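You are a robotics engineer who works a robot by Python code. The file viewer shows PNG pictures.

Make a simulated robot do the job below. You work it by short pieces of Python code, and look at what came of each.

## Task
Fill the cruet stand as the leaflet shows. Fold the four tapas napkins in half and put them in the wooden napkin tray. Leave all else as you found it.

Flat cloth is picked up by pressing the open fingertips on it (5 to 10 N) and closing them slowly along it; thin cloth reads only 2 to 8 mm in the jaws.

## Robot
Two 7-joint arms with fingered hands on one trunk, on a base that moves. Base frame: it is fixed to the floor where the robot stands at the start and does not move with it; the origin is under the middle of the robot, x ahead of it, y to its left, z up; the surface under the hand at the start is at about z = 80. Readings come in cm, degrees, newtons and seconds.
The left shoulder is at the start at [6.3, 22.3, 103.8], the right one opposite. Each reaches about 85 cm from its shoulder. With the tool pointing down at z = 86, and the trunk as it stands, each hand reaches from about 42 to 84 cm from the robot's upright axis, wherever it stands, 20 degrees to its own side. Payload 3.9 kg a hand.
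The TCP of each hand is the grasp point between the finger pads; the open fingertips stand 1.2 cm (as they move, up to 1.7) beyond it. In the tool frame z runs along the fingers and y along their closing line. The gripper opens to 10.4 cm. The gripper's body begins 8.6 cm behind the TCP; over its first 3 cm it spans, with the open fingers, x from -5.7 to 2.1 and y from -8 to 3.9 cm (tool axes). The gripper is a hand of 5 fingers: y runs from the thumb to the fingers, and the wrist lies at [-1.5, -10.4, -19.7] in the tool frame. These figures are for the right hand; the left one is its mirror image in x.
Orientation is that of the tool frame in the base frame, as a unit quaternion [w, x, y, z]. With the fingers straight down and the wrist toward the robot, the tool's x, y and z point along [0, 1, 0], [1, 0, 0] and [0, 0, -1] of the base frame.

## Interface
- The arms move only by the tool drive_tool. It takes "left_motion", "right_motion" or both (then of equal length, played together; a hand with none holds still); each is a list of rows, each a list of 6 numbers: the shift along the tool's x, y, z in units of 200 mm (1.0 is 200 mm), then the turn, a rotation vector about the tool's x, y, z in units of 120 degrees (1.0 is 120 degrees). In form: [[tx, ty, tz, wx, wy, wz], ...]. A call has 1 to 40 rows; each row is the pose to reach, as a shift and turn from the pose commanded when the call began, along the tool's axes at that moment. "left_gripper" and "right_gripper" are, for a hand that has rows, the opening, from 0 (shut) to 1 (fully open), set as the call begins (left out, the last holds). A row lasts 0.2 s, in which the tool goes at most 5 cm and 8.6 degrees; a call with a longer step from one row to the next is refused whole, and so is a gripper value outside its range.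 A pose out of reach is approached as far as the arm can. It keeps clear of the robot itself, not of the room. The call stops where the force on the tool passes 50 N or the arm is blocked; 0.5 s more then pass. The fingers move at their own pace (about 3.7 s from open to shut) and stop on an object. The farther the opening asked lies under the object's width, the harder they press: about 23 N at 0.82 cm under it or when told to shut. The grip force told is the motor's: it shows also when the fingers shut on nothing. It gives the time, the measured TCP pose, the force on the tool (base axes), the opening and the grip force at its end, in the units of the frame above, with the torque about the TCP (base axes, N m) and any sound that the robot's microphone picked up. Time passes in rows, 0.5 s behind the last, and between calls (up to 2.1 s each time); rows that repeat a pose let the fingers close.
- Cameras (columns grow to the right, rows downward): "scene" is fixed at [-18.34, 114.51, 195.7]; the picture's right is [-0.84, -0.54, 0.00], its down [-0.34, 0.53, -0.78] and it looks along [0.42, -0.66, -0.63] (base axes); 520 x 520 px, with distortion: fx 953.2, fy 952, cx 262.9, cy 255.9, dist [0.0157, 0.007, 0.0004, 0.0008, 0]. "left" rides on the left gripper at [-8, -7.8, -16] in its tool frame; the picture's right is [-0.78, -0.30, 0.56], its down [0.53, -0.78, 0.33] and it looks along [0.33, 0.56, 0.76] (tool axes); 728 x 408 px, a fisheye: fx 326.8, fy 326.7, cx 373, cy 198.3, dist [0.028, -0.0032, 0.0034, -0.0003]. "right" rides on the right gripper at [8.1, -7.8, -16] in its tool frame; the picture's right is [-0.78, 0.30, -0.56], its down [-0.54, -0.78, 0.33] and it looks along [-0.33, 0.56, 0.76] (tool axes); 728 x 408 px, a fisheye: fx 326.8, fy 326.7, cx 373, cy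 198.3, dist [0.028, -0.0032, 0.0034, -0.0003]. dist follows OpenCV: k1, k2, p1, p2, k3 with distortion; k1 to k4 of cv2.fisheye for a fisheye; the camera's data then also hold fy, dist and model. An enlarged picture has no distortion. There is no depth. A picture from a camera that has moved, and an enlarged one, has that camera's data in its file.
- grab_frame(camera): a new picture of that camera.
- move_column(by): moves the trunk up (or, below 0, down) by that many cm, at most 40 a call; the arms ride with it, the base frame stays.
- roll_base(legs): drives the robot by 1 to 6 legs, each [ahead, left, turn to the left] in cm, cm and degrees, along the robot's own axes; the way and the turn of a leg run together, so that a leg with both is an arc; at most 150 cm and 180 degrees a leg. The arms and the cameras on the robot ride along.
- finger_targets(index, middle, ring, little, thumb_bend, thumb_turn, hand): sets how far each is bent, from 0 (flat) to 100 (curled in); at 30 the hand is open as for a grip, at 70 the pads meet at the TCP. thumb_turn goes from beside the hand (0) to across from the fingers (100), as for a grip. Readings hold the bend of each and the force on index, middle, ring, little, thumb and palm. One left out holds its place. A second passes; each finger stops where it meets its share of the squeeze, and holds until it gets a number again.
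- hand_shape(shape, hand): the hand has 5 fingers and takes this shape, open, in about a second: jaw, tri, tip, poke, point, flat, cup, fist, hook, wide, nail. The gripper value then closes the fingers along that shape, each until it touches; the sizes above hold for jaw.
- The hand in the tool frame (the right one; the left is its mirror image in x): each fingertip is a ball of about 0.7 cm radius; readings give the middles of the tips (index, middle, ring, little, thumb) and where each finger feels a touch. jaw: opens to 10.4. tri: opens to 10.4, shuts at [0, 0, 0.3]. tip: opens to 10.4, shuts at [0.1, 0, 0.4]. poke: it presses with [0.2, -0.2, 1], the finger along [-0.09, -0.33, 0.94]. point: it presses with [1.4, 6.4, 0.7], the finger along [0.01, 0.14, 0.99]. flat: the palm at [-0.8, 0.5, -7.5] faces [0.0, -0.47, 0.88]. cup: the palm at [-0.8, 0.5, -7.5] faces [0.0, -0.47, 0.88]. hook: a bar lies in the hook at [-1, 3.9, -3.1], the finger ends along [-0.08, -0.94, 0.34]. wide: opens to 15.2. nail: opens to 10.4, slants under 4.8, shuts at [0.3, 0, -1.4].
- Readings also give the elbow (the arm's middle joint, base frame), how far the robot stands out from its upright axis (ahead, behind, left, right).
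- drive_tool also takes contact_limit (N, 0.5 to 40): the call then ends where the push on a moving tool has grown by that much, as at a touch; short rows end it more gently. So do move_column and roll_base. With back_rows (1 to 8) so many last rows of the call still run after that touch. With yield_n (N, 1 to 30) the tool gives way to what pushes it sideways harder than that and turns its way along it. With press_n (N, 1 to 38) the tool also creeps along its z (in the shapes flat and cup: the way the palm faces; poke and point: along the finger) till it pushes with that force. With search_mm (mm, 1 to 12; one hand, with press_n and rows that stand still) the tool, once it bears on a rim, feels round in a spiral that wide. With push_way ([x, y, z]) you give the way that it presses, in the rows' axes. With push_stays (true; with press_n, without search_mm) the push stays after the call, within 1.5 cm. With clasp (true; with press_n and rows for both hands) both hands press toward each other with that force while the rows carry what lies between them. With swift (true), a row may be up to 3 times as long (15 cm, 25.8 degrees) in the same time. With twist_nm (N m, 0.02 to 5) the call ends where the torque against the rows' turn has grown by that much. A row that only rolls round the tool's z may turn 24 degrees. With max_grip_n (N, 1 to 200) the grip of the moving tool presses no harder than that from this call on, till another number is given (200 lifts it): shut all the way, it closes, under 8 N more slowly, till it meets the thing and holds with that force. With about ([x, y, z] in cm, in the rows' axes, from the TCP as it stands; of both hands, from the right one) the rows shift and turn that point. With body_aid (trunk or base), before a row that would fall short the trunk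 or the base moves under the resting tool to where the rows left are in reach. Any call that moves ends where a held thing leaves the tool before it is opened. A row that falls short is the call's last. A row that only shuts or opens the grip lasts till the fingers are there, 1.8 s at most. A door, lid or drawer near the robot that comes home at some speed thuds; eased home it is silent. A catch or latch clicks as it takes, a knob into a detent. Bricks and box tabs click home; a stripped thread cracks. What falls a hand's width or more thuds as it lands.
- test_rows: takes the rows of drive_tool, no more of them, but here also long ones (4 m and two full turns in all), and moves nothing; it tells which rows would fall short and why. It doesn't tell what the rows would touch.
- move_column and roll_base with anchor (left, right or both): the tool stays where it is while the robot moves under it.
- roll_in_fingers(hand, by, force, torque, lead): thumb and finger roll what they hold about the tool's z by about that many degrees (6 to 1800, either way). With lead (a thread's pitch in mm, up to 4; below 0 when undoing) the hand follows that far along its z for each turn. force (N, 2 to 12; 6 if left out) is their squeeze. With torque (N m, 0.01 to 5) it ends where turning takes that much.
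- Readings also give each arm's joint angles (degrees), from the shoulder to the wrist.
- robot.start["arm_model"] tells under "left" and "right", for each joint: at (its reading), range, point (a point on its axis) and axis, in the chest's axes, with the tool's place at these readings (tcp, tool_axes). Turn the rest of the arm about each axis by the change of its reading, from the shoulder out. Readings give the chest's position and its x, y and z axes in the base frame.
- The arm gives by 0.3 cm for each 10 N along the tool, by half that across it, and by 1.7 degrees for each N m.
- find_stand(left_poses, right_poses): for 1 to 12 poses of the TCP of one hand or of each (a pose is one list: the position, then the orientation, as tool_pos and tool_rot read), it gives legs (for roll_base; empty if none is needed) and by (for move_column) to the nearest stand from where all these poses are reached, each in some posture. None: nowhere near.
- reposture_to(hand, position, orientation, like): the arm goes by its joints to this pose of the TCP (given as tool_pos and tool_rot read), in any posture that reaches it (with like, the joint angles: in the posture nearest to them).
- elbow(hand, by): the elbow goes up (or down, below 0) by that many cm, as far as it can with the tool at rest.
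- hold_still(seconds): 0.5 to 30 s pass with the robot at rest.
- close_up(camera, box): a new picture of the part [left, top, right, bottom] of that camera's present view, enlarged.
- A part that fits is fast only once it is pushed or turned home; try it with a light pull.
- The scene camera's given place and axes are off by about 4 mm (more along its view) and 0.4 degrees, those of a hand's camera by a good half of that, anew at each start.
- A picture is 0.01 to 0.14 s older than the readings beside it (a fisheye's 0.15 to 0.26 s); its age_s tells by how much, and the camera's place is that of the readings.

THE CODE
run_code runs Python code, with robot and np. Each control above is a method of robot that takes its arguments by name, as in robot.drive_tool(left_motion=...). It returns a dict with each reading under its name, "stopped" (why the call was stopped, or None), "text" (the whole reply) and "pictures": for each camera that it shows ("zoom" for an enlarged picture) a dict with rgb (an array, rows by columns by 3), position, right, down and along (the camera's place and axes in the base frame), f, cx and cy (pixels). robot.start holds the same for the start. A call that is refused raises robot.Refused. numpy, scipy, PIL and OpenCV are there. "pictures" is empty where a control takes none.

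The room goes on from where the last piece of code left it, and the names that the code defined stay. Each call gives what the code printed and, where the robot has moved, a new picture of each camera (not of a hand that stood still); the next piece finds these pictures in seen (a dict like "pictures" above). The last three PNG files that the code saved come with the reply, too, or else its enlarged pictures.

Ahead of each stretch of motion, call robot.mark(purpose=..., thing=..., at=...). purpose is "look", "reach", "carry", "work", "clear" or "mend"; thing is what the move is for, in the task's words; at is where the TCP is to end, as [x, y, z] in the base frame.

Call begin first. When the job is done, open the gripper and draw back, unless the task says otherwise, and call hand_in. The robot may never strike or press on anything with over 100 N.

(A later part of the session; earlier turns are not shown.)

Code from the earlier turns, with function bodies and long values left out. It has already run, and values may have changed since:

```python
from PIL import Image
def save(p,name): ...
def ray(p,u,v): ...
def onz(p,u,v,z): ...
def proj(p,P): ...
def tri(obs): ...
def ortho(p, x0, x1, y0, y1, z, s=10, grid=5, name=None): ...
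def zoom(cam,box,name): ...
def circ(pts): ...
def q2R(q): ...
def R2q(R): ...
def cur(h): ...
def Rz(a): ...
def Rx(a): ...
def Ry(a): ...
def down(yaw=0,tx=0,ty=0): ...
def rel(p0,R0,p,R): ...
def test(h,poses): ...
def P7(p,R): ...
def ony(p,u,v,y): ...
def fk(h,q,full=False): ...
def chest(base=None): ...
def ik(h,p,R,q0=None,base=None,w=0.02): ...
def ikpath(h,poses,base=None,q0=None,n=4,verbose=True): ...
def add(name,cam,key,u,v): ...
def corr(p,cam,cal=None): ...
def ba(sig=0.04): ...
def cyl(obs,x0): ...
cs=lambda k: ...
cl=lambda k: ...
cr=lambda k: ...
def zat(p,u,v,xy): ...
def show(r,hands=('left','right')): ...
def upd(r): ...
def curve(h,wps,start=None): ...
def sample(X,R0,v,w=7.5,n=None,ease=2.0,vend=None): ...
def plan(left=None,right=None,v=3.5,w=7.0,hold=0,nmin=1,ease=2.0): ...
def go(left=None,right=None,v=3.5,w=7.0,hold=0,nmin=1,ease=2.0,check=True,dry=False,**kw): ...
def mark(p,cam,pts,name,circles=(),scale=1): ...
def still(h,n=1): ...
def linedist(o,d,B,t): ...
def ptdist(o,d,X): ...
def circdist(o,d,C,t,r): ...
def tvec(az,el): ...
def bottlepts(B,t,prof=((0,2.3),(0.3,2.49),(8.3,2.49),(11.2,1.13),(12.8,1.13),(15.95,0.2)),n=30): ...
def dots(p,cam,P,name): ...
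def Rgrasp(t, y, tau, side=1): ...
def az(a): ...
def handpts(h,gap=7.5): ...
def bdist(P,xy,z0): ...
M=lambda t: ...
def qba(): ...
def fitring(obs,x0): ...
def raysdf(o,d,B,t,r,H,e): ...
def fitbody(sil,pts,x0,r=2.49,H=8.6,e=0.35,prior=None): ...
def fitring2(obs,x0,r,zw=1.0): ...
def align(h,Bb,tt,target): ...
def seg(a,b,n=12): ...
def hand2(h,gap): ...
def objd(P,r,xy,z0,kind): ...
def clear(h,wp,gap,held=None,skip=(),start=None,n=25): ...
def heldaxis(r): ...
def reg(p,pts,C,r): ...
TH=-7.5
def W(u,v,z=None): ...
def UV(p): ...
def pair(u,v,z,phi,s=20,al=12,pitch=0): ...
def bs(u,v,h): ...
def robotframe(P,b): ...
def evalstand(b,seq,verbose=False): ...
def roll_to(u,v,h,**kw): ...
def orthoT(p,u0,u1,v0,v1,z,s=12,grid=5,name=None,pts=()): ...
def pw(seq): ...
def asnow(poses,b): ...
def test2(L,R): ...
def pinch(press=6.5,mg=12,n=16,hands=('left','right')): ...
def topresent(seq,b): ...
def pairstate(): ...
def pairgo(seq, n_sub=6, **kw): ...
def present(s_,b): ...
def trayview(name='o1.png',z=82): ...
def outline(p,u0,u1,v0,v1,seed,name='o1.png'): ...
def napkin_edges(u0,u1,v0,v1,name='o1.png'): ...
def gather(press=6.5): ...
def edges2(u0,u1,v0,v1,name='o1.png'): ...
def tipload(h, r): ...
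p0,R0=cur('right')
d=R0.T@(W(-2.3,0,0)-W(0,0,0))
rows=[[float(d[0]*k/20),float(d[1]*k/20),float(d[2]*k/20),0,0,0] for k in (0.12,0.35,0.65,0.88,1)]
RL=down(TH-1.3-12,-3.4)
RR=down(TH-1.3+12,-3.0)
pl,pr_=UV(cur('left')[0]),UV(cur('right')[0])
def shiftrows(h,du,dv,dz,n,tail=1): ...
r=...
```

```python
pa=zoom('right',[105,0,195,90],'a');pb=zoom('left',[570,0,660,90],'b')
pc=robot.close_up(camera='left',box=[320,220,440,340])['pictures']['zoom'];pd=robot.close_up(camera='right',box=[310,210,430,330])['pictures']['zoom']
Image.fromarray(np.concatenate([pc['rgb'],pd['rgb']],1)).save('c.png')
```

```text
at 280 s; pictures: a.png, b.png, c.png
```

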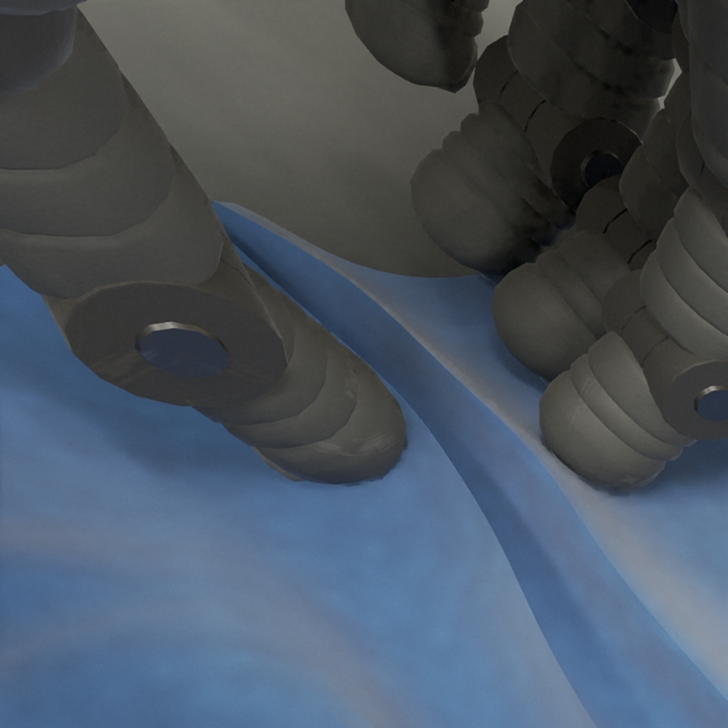

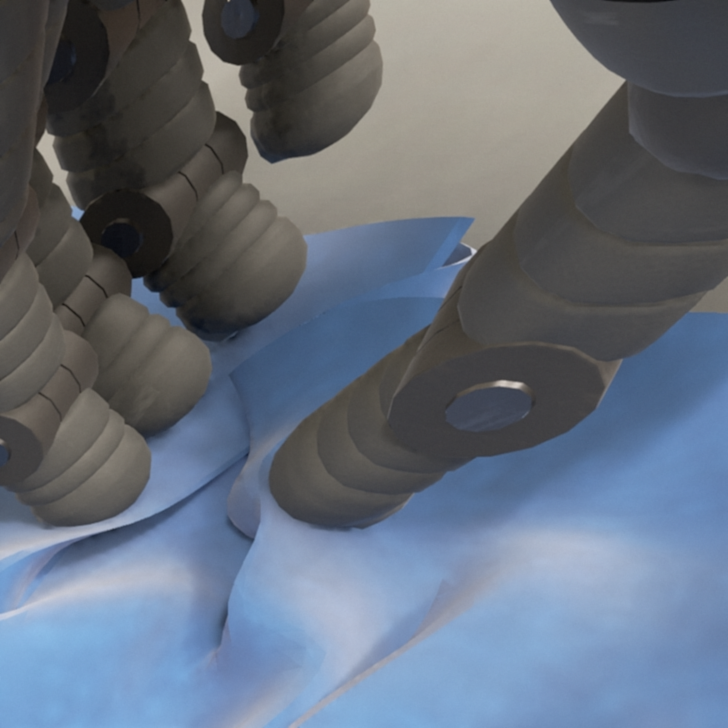

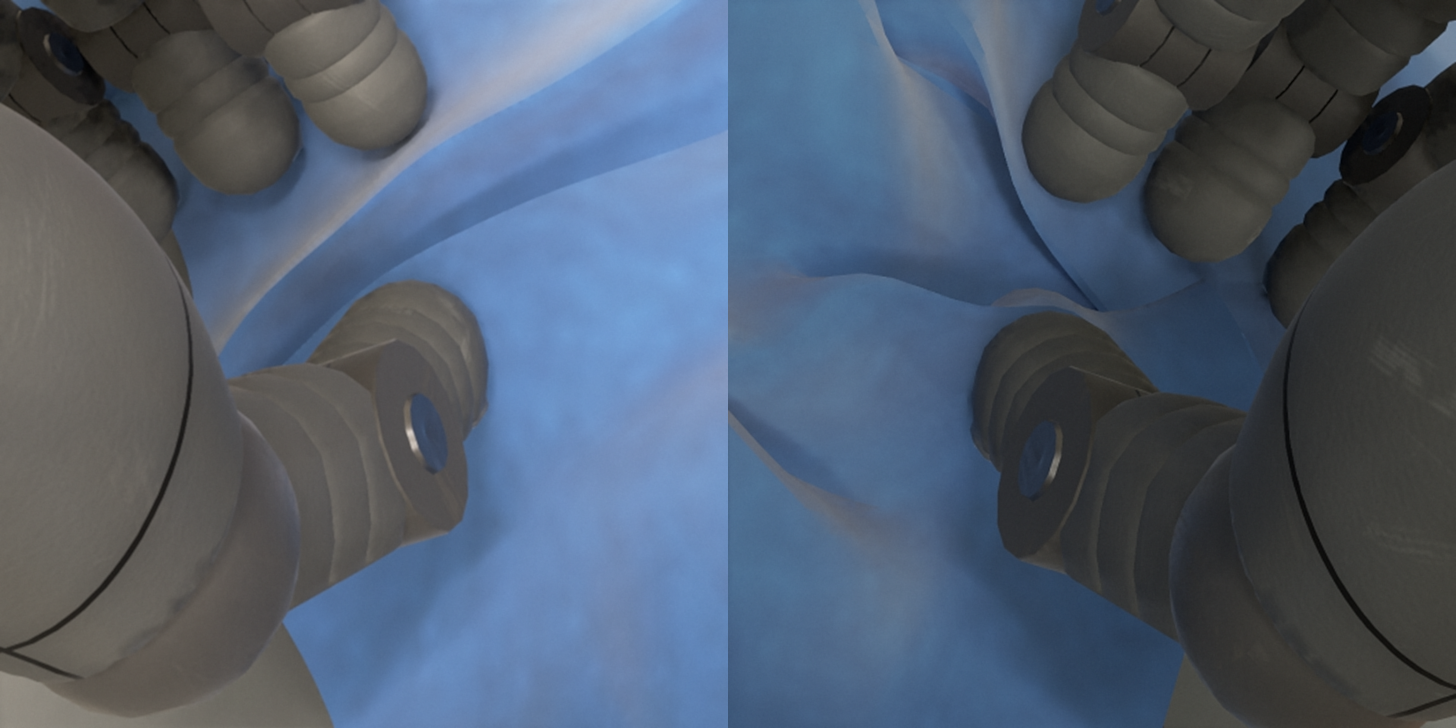

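```python
r=upd(robot.drive_tool(left_motion=[[0,0,0,1.0/120,0,0]]*3,right_motion=[[0,0,0,1.0/120,0,0]]*3,press_n=7));show(r)
print([tipload(h,r) for h in('left','right')])
r=upd(robot.drive_tool(left_motion=[[0]*6]*6,right_motion=[[0]*6]*6,left_gripper=0,right_gripper=0,max_grip_n=14));show(r)
pa=zoom('right',[105,0,195,90],'a');pb=zoom('left',[570,0,660,90],'b')
edges2(17,55,83,121)
```

```text
t 281.1 stopped: None
  left [53.14, 105.79, 81.34] yaw -20.7 z [ 0.04 -0.01 -1.  ] F [3.3, -1.7, 7.1] gap 3.35 grip 0.0 ff [0.0, 0.1, 0.1, 0.0, 4.2, 0.0] q [69.5, 44.2, -58.2, 119.6, 45.0, -81.1, 47.2]
  right [49.64, 87.19, 81.24] yaw 3.1 z [ 0.04  0.   -1.  ] F [2.2, 0.3, 6.5] gap 1.67 grip 0.1 ff [0.0, 0.0, 0.1, 0.0, 0.2, 0.1] q [109.8, 31.0, -106.3, 120.0, -129.9, 73.7, -87.9]
[(0.04554302132920866, 7.1), (0.024798366671628876, 6.5)]
t 284.4 stopped: None
  left [53.02, 105.91, 81.35] yaw -20.8 z [ 0.05 -0.01 -1.  ] F [-0.3, 1.8, 7.6] gap 0.0 grip 14.3 ff [0.1, 0.0, 0.0, 0.0, 0.0, 0.0] q [69.4, 44.3, -58.2, 119.7, 44.9, -81.1, 47.1]
  right [49.65, 87.13, 81.3] yaw 3.2 z [ 0.05  0.   -1.  ] F [2.4, -1.3, 8.6] gap 0.03 grip 14.1 ff [0.0, 0.0, 0.0, 0.1, 0.1, 0.0] q [109.8, 31.1, -106.3, 120.0, -130.1, 73.6, -87.9]
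at 284 s; pictures: scene, right, left, a.png, b.png, o1.png
```

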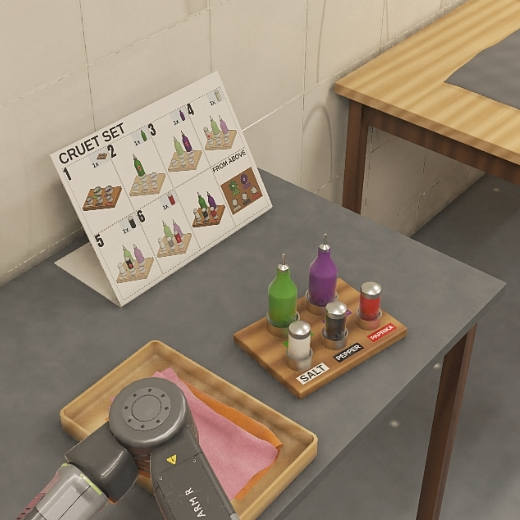

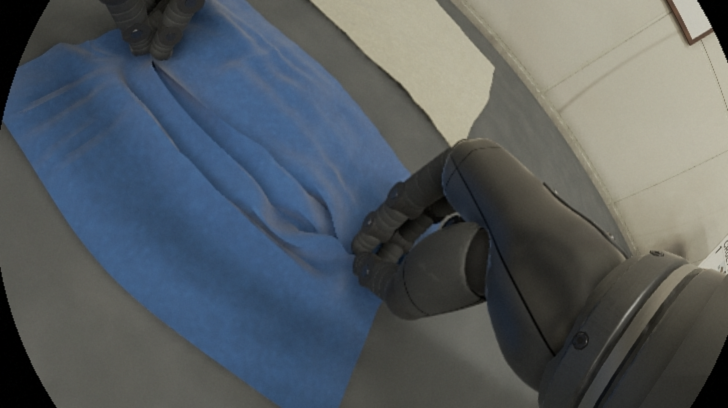

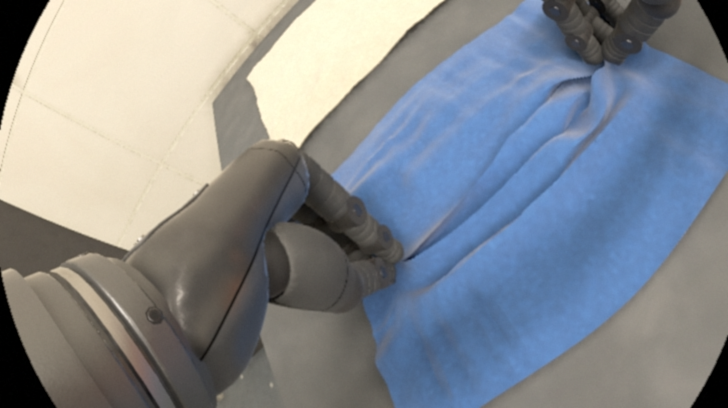

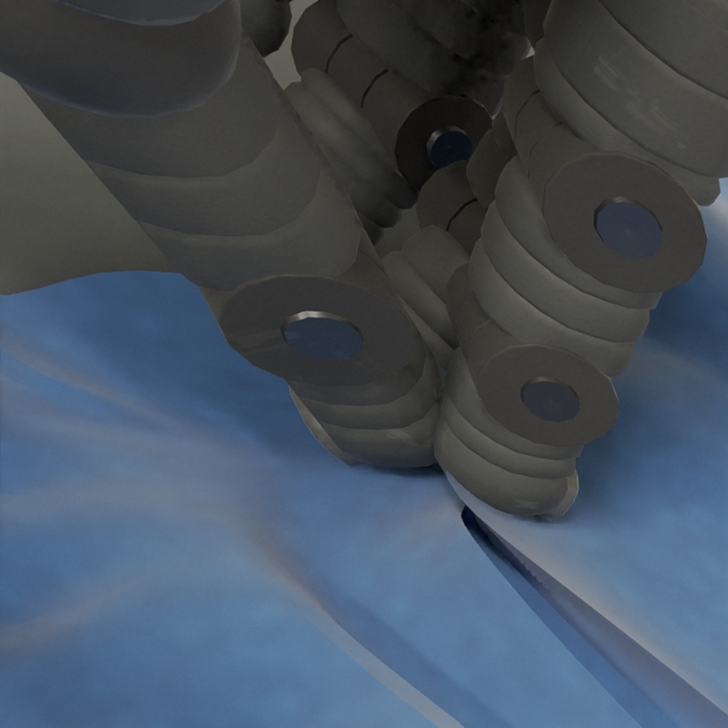

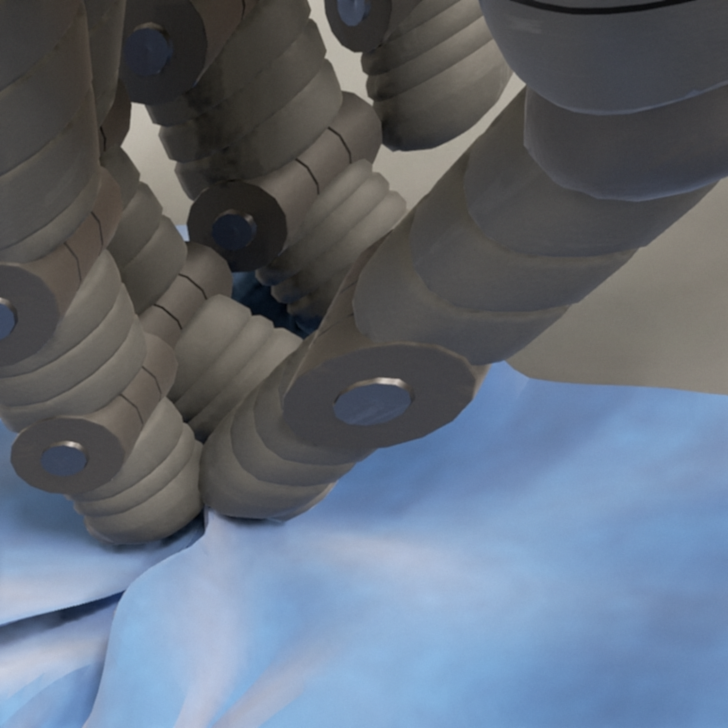

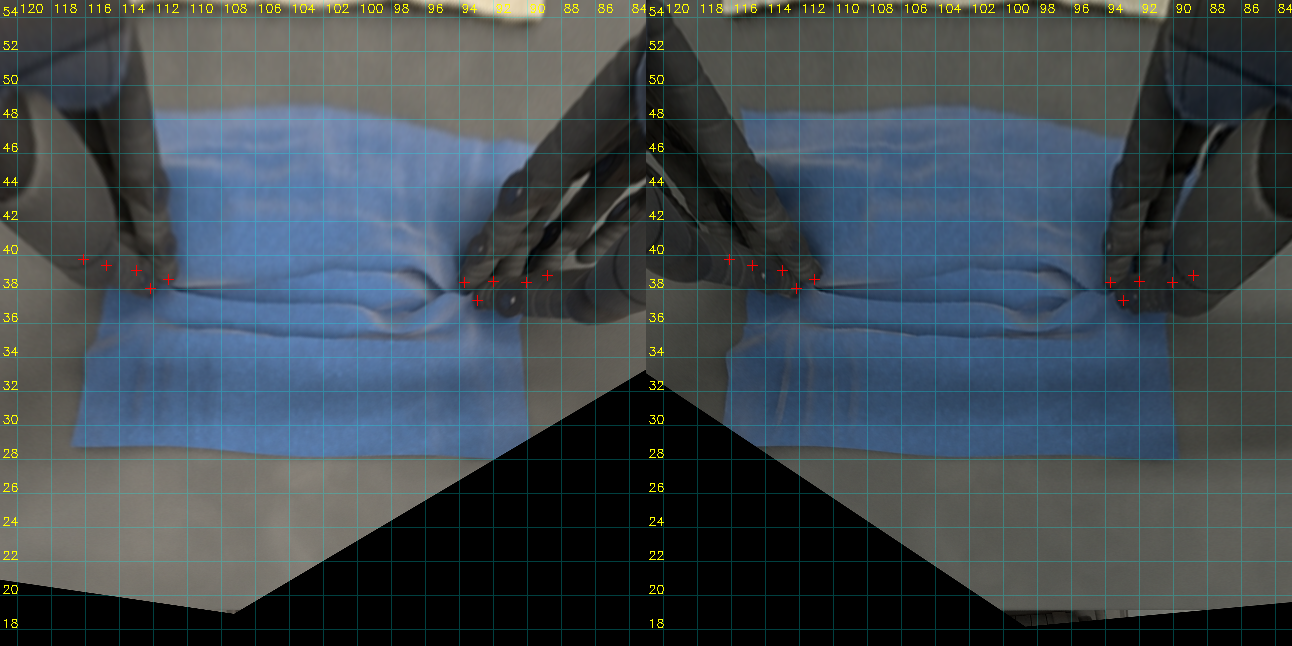

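```python
robot.mark(purpose="mend",thing="flatten the pleats in the blue napkin",at=[float(x) for x in W(38.3,102.3,81.2)])
r=upd(robot.drive_tool(left_motion=[[0,0,0,0.7/120,0,0]],right_motion=[[0,0,0,0.5/120,0,0]]));show(r)
r=upd(robot.drive_tool(left_motion=[[0]*6]*9,right_motion=[[0]*6]*9,left_gripper=1,right_gripper=1,press_n=6));show(r)
print([tipload(h,r) for h in('left','right')])
def sides(name='a.png'):
    ims=[]
    for h,o in (('left','right'),('right','left')):
        g=robot.grab_frame(camera=o)['pictures'][o]
        box=[20,0,260,135] if o=='right' else [490,0,728,135]
        p=robot.close_up(camera=o,box=box)['pictures']['zoom'];ims.append(p['rgb'][330:728])
    Image.fromarray(np.concatenate(ims,1)).save(name)
sides();edges2(17,55,83,121)
```

```text
t 285.2 stopped: None
  left [53.02, 105.9, 81.35] yaw -20.6 z [ 0.04 -0.01 -1.  ] F [1.2, 1.3, 6.8] gap 0.0 grip 13.4 ff [0.0, 0.0, 0.0, 0.0, 0.0, 0.0] q [69.7, 44.1, -58.2, 119.3, 45.6, -81.6, 46.9]
  right [49.64, 87.2, 81.31] yaw 3.0 z [ 0.04  0.01 -1.  ] F [1.5, -0.4, 8.0] gap 0.0 grip 13.5 ff [0.0, 0.0, 0.0, 0.0, 0.0, 0.0] q [109.8, 31.1, -106.1, 119.8, -129.4, 73.4, -88.1]
t 288.3 stopped: None
  left [52.88, 105.87, 81.04] yaw -20.8 z [ 0.03 -0.01 -1.  ] F [-2.3, 0.6, 6.8] gap 10.14 grip 0.0 ff [0.0, 0.0, 0.0, 0.0, 0.5, 0.0] q [69.4, 43.9, -58.4, 119.0, 45.6, -81.5, 46.8]
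  right [49.27, 87.24, 81.21] yaw 3.2 z [ 0.02  0.   -1.  ] F [-3.8, 0.4, 6.9] gap 9.89 grip 0.1 ff [0.1, 0.1, 0.0, 0.1, 0.0, 0.1] q [109.8, 30.9, -106.0, 119.6, -128.3, 73.5, -88.7]
[(0.17318165366564758, 6.8), (0.4055648118259959, 6.9)]
at 288 s; pictures: scene, right, left, a.png, o1.png
```

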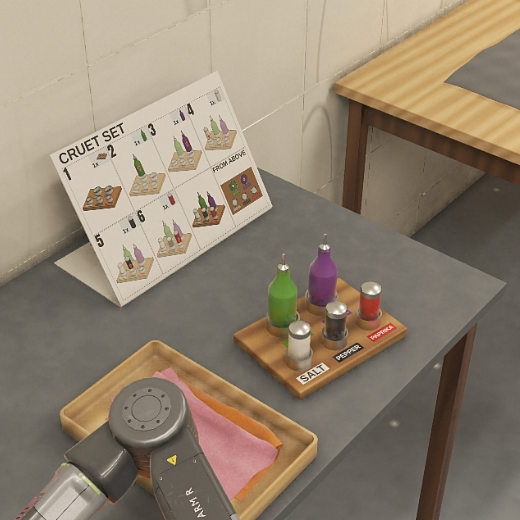

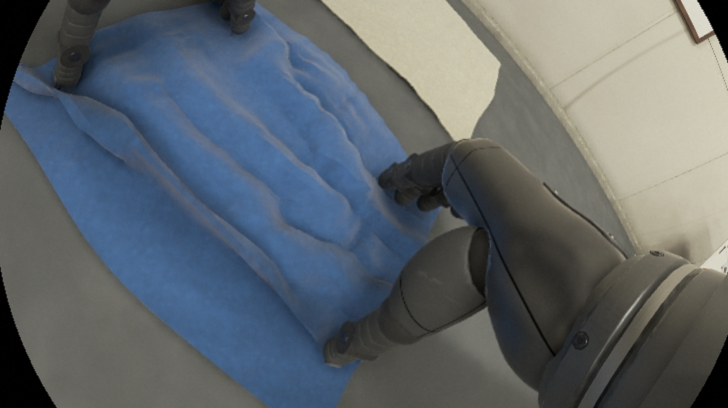

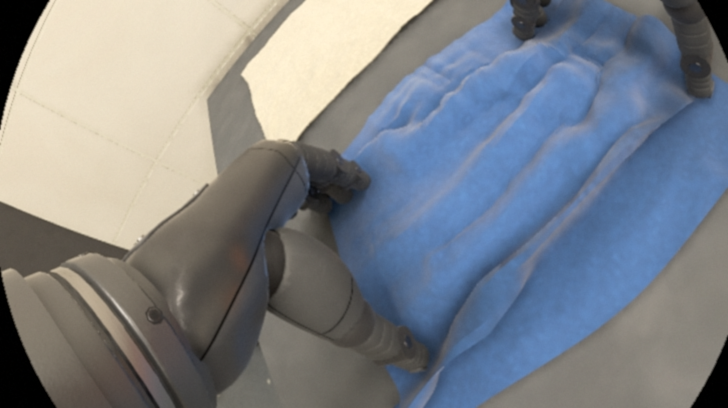

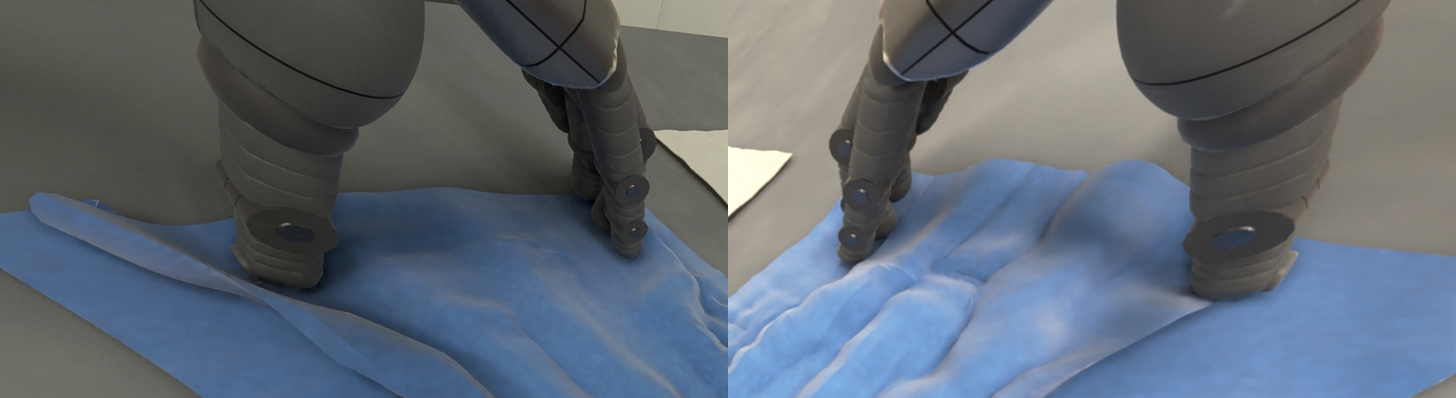

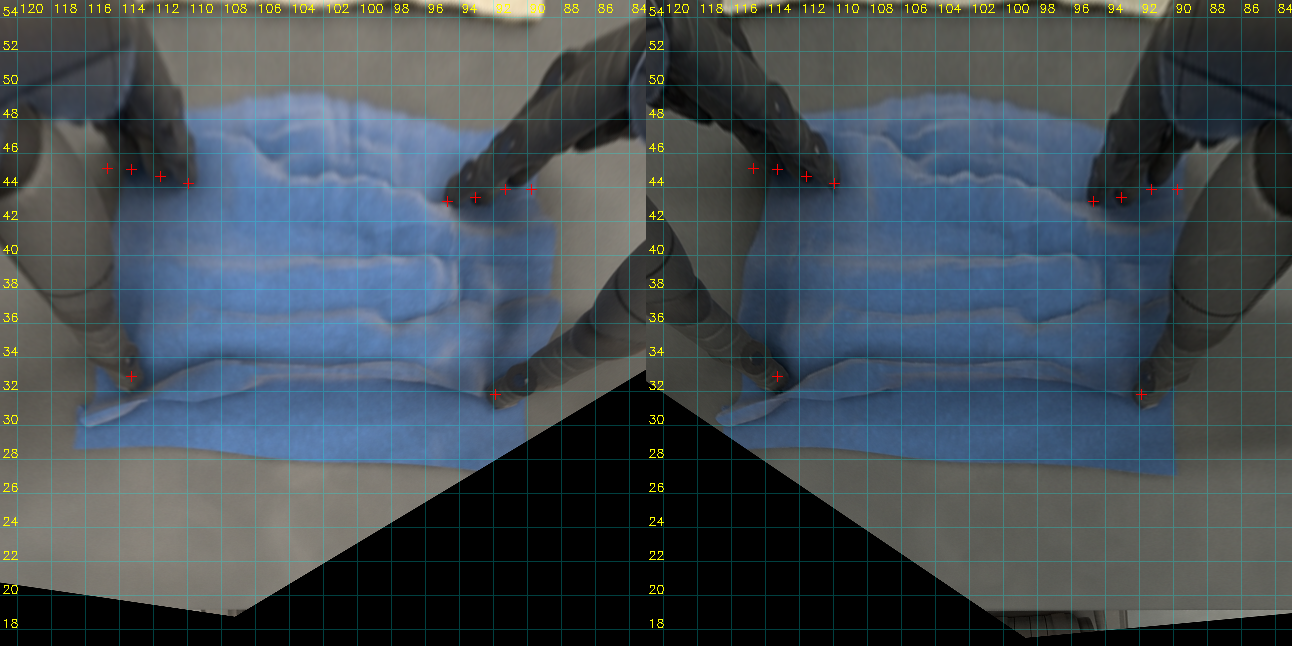

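```python
robot.mark(purpose="work",thing="pinch up the blue napkin's middle",at=[float(x) for x in W(38.3,102.3,81.2)])
r=upd(robot.drive_tool(left_motion=[[0,0,0,0.2/120,0,0]]*2,right_motion=[[0,0,0,0.8/120,0,0]]*2,press_n=7));print([tipload(h,r) for h in('left','right')])
r=upd(robot.drive_tool(left_motion=[[0]*6],right_motion=[[0]*6],left_gripper=0.62,right_gripper=0.62,max_grip_n=14));show(r)
print([tipload(h,r) for h in('left','right')])
sides();edges2(17,55,83,121)
```

```text
[(0.09838225075113358, 7.0), (0.1554163293454469, 4.8)]
t 291.6 stopped: stopped in row 1 (left hand): the held thing left the tool; the commanded pose is now the measured one
  left [53.03, 105.94, 81.23] yaw -20.8 z [ 0.01 -0.   -1.  ] F [-1.3, 0.9, 2.9] gap 6.63 grip 0.0 ff [0.0, 0.1, 0.0, 0.1, 0.0, 0.0] q [70.1, 43.7, -58.1, 118.7, 46.8, -82.4, 46.5]
  right [49.39, 87.23, 81.28] yaw 3.2 z [ 0.  0. -1.] F [0.0, 0.3, 0.8] gap 3.88 grip 5.6 ff [0.0, 0.1, 0.1, 0.0, 0.0, 0.0] q [110.2, 30.9, -105.6, 119.0, -126.2, 73.3, -89.9]
[(0.08543913368259895, 2.9), (0.04389326115594434, 0.8)]
at 292 s; pictures: scene, right, left, a.png, o1.png
```

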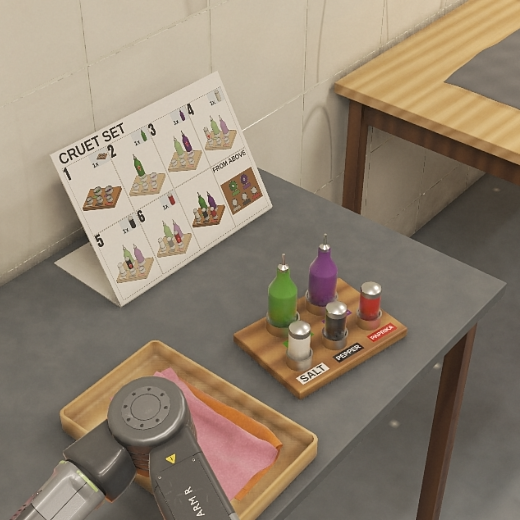

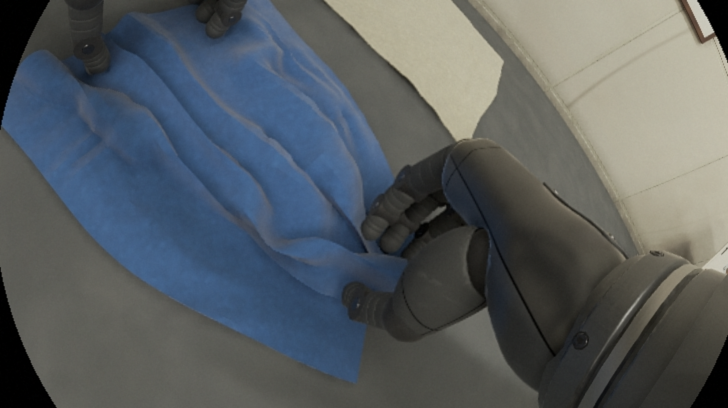

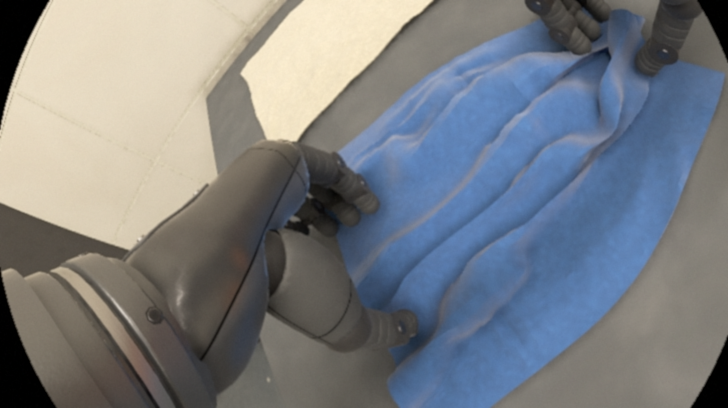

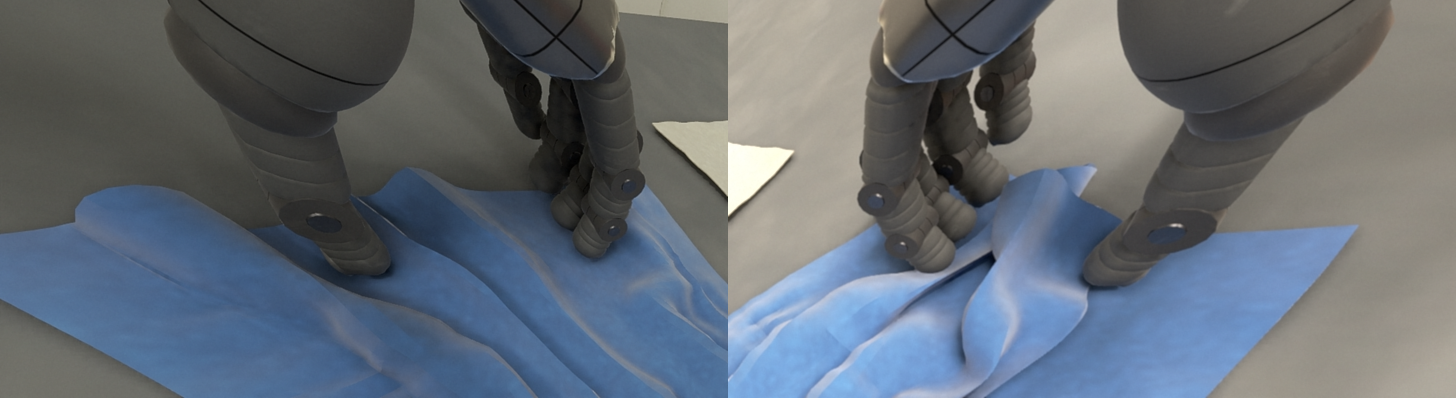

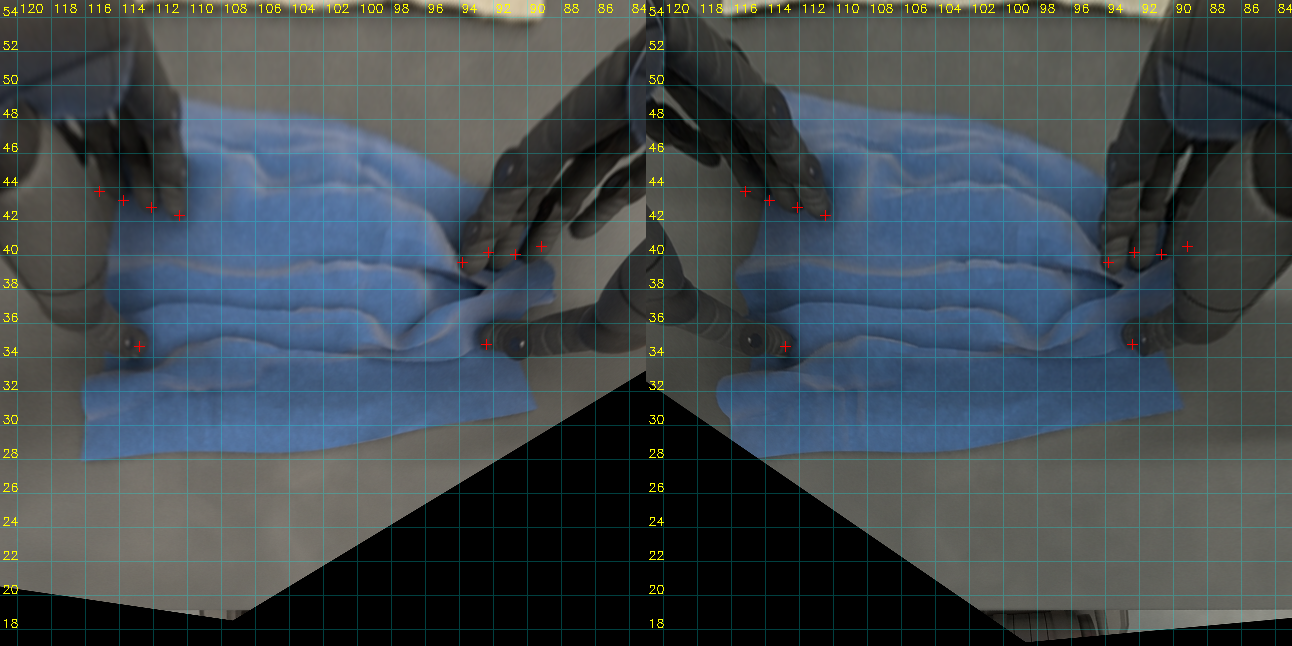

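```python
robot.mark(purpose="mend",thing="spread the bunched end of the blue napkin",at=[float(x) for x in cur('right')[0]])
r=upd(robot.drive_tool(right_motion=[[0,0,0,-0.6/120,0,0]]*4,press_n=6));print(tipload('right',r))
r=upd(robot.drive_tool(right_motion=[[0]*6]*5,right_gripper=1,press_n=6));show(r)
print([tipload(h,r) for h in('left','right')])
sides();edges2(17,55,83,121)
```

```text
(0.15473935657715363, 6.5)
t 295.8 stopped: None
  left [52.93, 105.92, 81.2] yaw -20.8 z [ 0.02 -0.01 -1.  ] F [-1.2, 0.8, 2.3] gap 6.23 grip 0.1 ff [0.0, 0.1, 0.1, 0.0, 0.0, 0.0] q [69.9, 43.8, -58.2, 118.8, 46.5, -82.2, 46.6]
  right [49.37, 87.26, 81.08] yaw 3.2 z [ 0.02  0.01 -1.  ] F [1.7, 0.6, 6.3] gap 9.39 grip 0.1 ff [0.0, 0.1, 0.0, 0.0, 0.0, 0.0] q [109.6, 31.0, -105.9, 119.6, -128.3, 73.3, -88.8]
[(0.023210877986636503, 2.3), (-0.17239282841052758, 6.3)]
at 296 s; pictures: scene, right, a.png, o1.png
```

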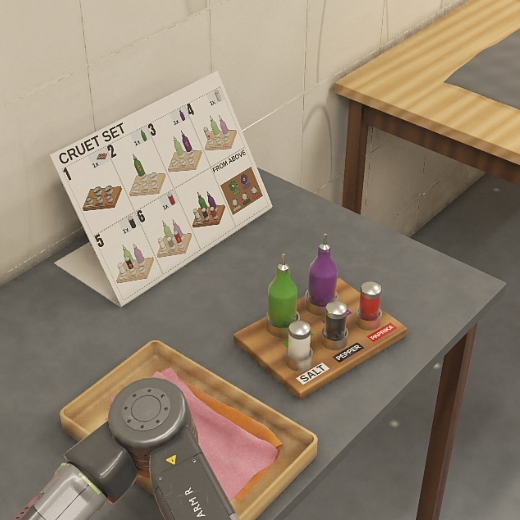

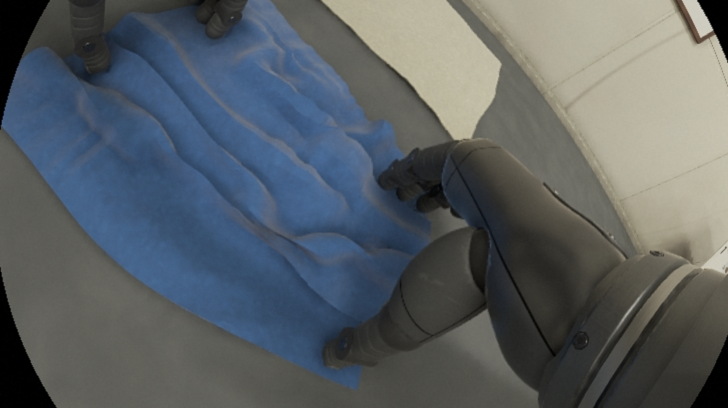

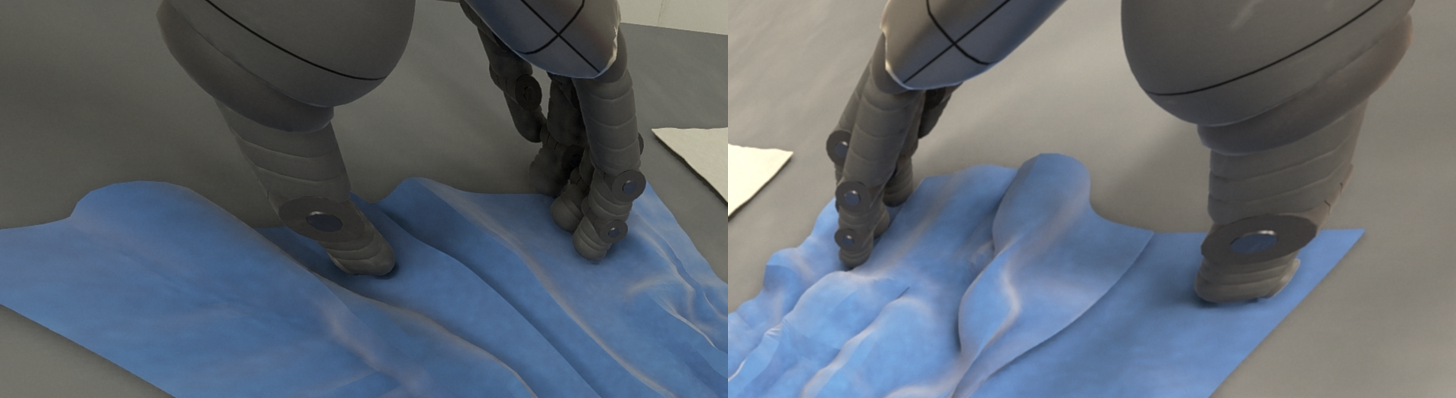

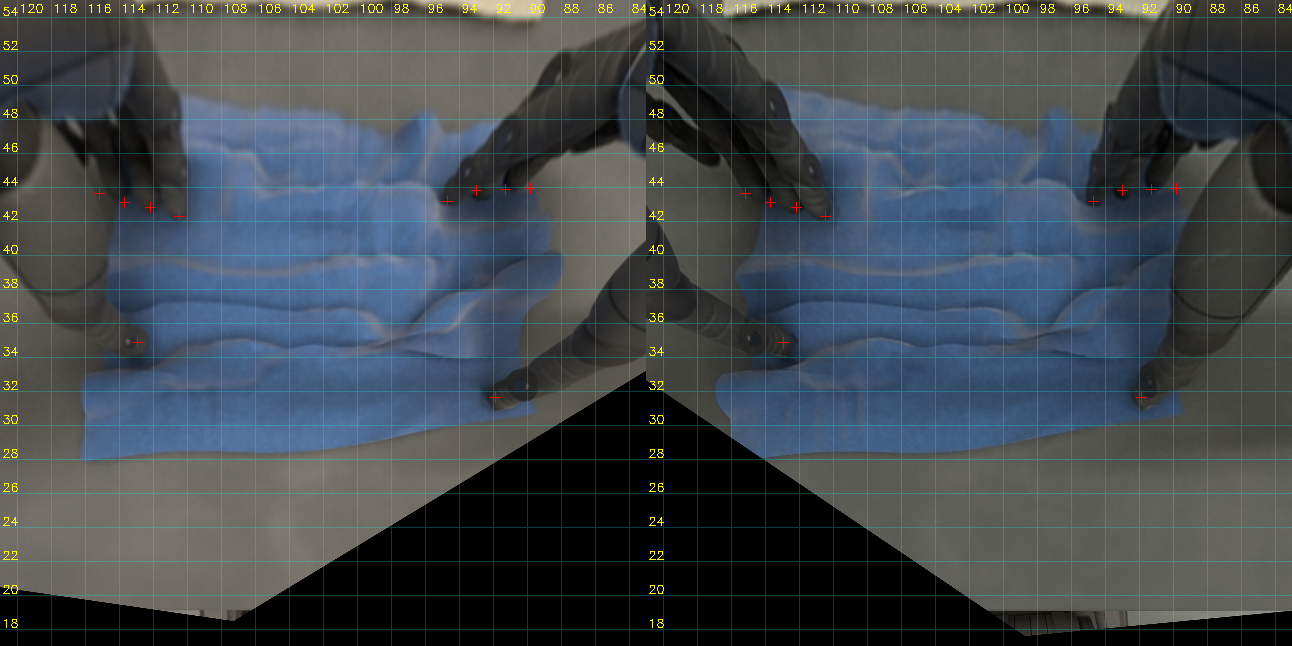

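```python
robot.mark(purpose="mend",thing="one standing ridge at each end of the blue napkin",at=[float(x) for x in W(38,102.3,81.2)])
r=upd(robot.drive_tool(left_motion=[[0,0,0,-0.6/120,0,0]]*3,press_n=6));print(tipload('left',r))
r=upd(robot.drive_tool(left_motion=[[0,-0.4/20,0,0,0,0],[0,-0.8/20,0,0,0,0],[0,-0.8/20,0,0,0,0]],right_motion=[[0,0,-0.6/20,0,0,0],[0,0,-1.1/20,0,0,0],[0,0,-1.2/20,0,0,0]],left_gripper=0.77));show(r)
print([tipload(h,r) for h in('left','right')])
sides();edges2(17,55,83,121)
```

```text
(0.1555004894029284, 5.4)
t 298.5 stopped: None
  left [52.33, 106.12, 81.2] yaw -20.7 z [ 0.03 -0.01 -1.  ] F [2.3, 0.0, 4.2] gap 8.12 grip 0.0 ff [0.0, 0.0, 0.1, 0.0, 0.1, 0.0] q [69.3, 44.7, -58.0, 120.7, 45.9, -82.3, 47.5]
  right [49.26, 87.24, 81.91] yaw 3.2 z [ 0.01  0.01 -1.  ] F [0.0, 0.3, 0.2] gap 9.7 grip 0.1 ff [0.1, 0.1, 0.0, 0.1, 0.0, 0.0] q [110.6, 31.2, -105.1, 119.8, -126.4, 73.8, -89.5]
[(0.15191068400226115, 4.2), (0.003315779531714281, 0.2)]
at 299 s; pictures: scene, right, left, a.png, o1.png
```

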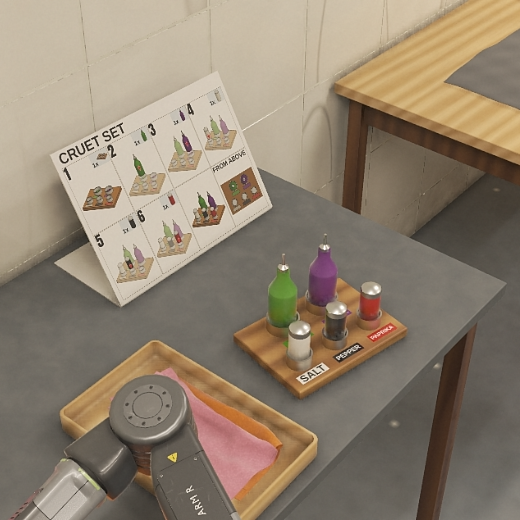

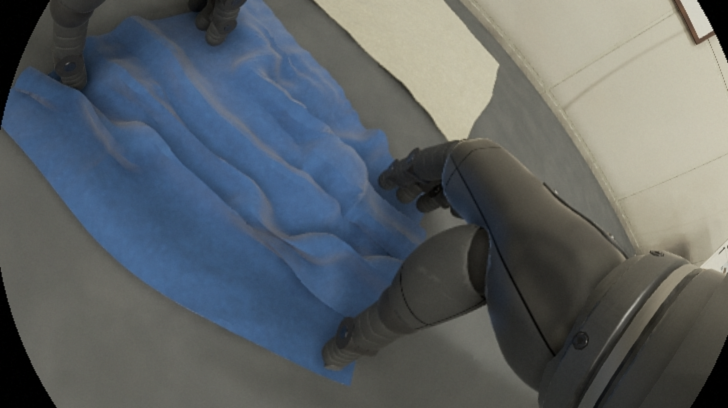

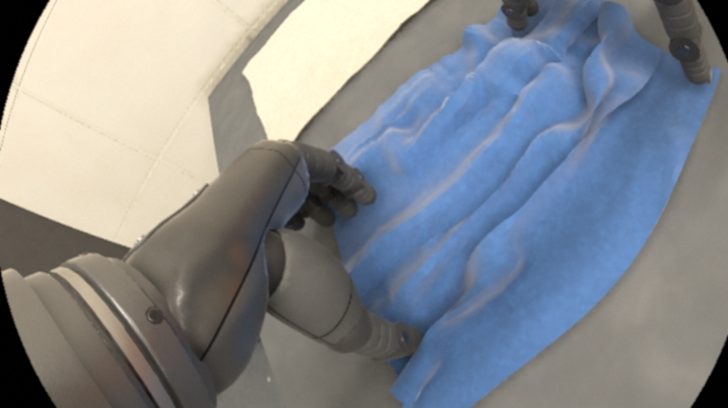

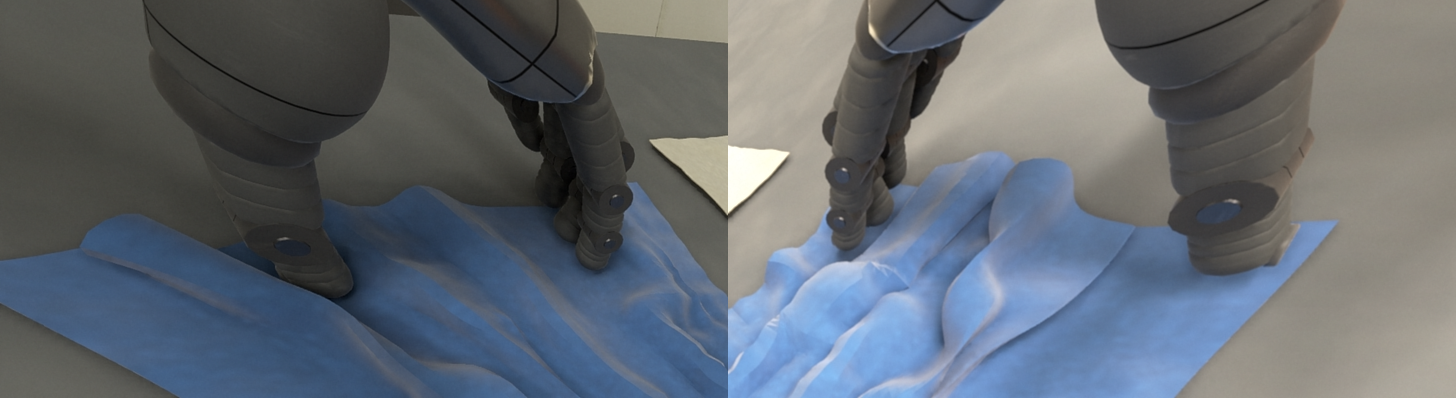

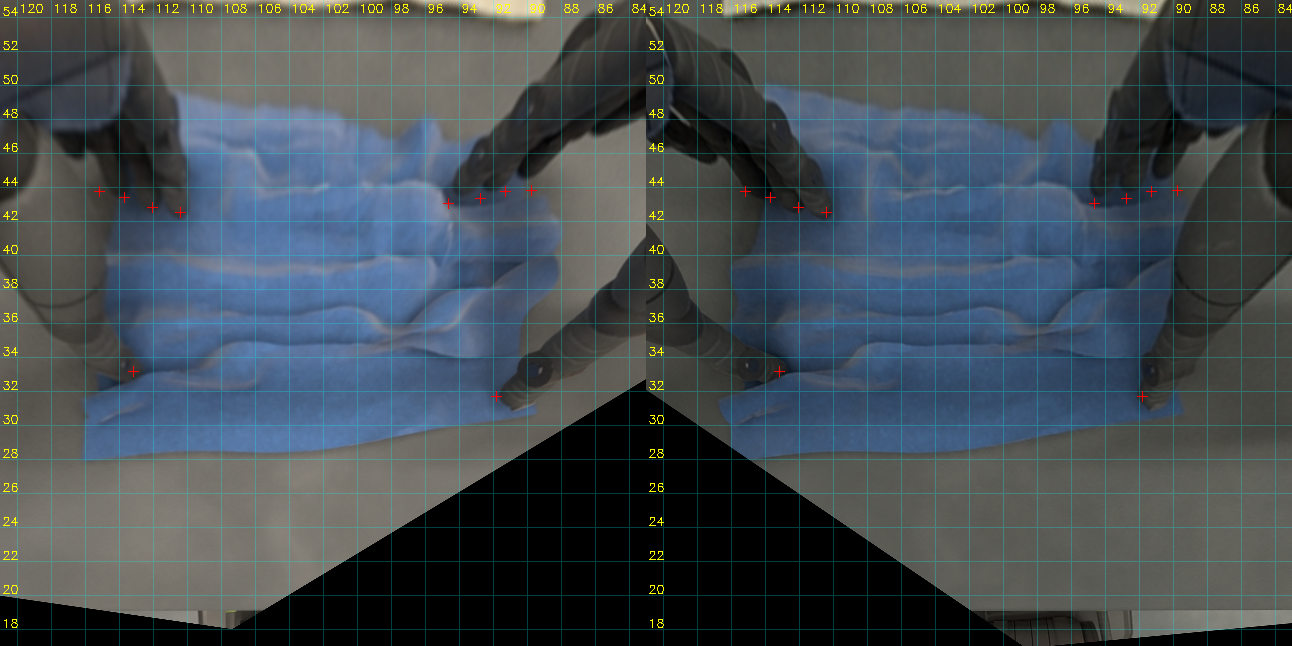

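```python
RL=down(TH-1.3-12,-3.4);RR=down(TH-1.3+14,-1.8)
robot.mark(purpose="mend",thing="pinch the blue napkin's standing ridges",at=[float(x) for x in W(38.2,102.3,81.3)])
pl,pr_=UV(cur('left')[0]),UV(cur('right')[0])
r=go(left=[(W(pl[0],pl[1],83.0),cur('left')[1])],right=[(W(pr_[0],pr_[1],83.6),cur('right')[1])],v=1.2,ease=0.5,nmin=2)
r=go(left=[(W(39.1,112.0,83.0),RL),(W(39.1,112.0,82.8),RL)],right=[(W(37.3,92.3,83.6),RR),(W(37.3,92.3,83.3),RR)],v=0.5,ease=0.5,nmin=6,left_gripper=0.46,right_gripper=0.35)
sides();edges2(17,55,83,121)
```

```text
t 300.3 stopped: None
  left [52.18, 106.14, 82.79] yaw -20.8 z [ 0.03 -0.01 -1.  ] F [0.1, 0.6, 0.4] gap 7.78 grip 0.0 ff [0.0, 0.0, 0.0, 0.0, 0.1, 0.1] q [70.9, 44.6, -56.9, 121.3, 47.8, -84.2, 47.4]
  right [49.26, 87.19, 83.6] yaw 3.2 z [ 0.01  0.01 -1.  ] F [0.0, 0.5, 0.3] gap 9.7 grip 0.1 ff [0.0, 0.0, 0.0, 0.1, 0.1, 0.0] q [112.4, 31.6, -103.8, 120.0, -123.7, 74.6, -90.8]
t 301.9 stopped: None
  left [53.45, 105.93, 82.82] yaw -20.8 z [ 0.05 -0.02 -1.  ] F [-0.6, 0.5, 0.5] gap 4.8 grip 0.1 ff [0.0, 0.0, 0.0, 0.0, 0.0, 0.0] q [70.5, 44.2, -56.7, 119.7, 46.4, -81.9, 46.6]
  right [49.07, 86.68, 83.31] yaw 5.3 z [ 0.03 -0.   -1.  ] F [0.2, 0.6, 0.3] gap 3.81 grip 0.1 ff [0.0, 0.1, 0.0, 0.0, 0.0, 0.1] q [112.2, 33.0, -104.5, 121.4, -125.7, 73.5, -92.1]
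at 302 s; pictures: scene, right, left, a.png, o1.png
```

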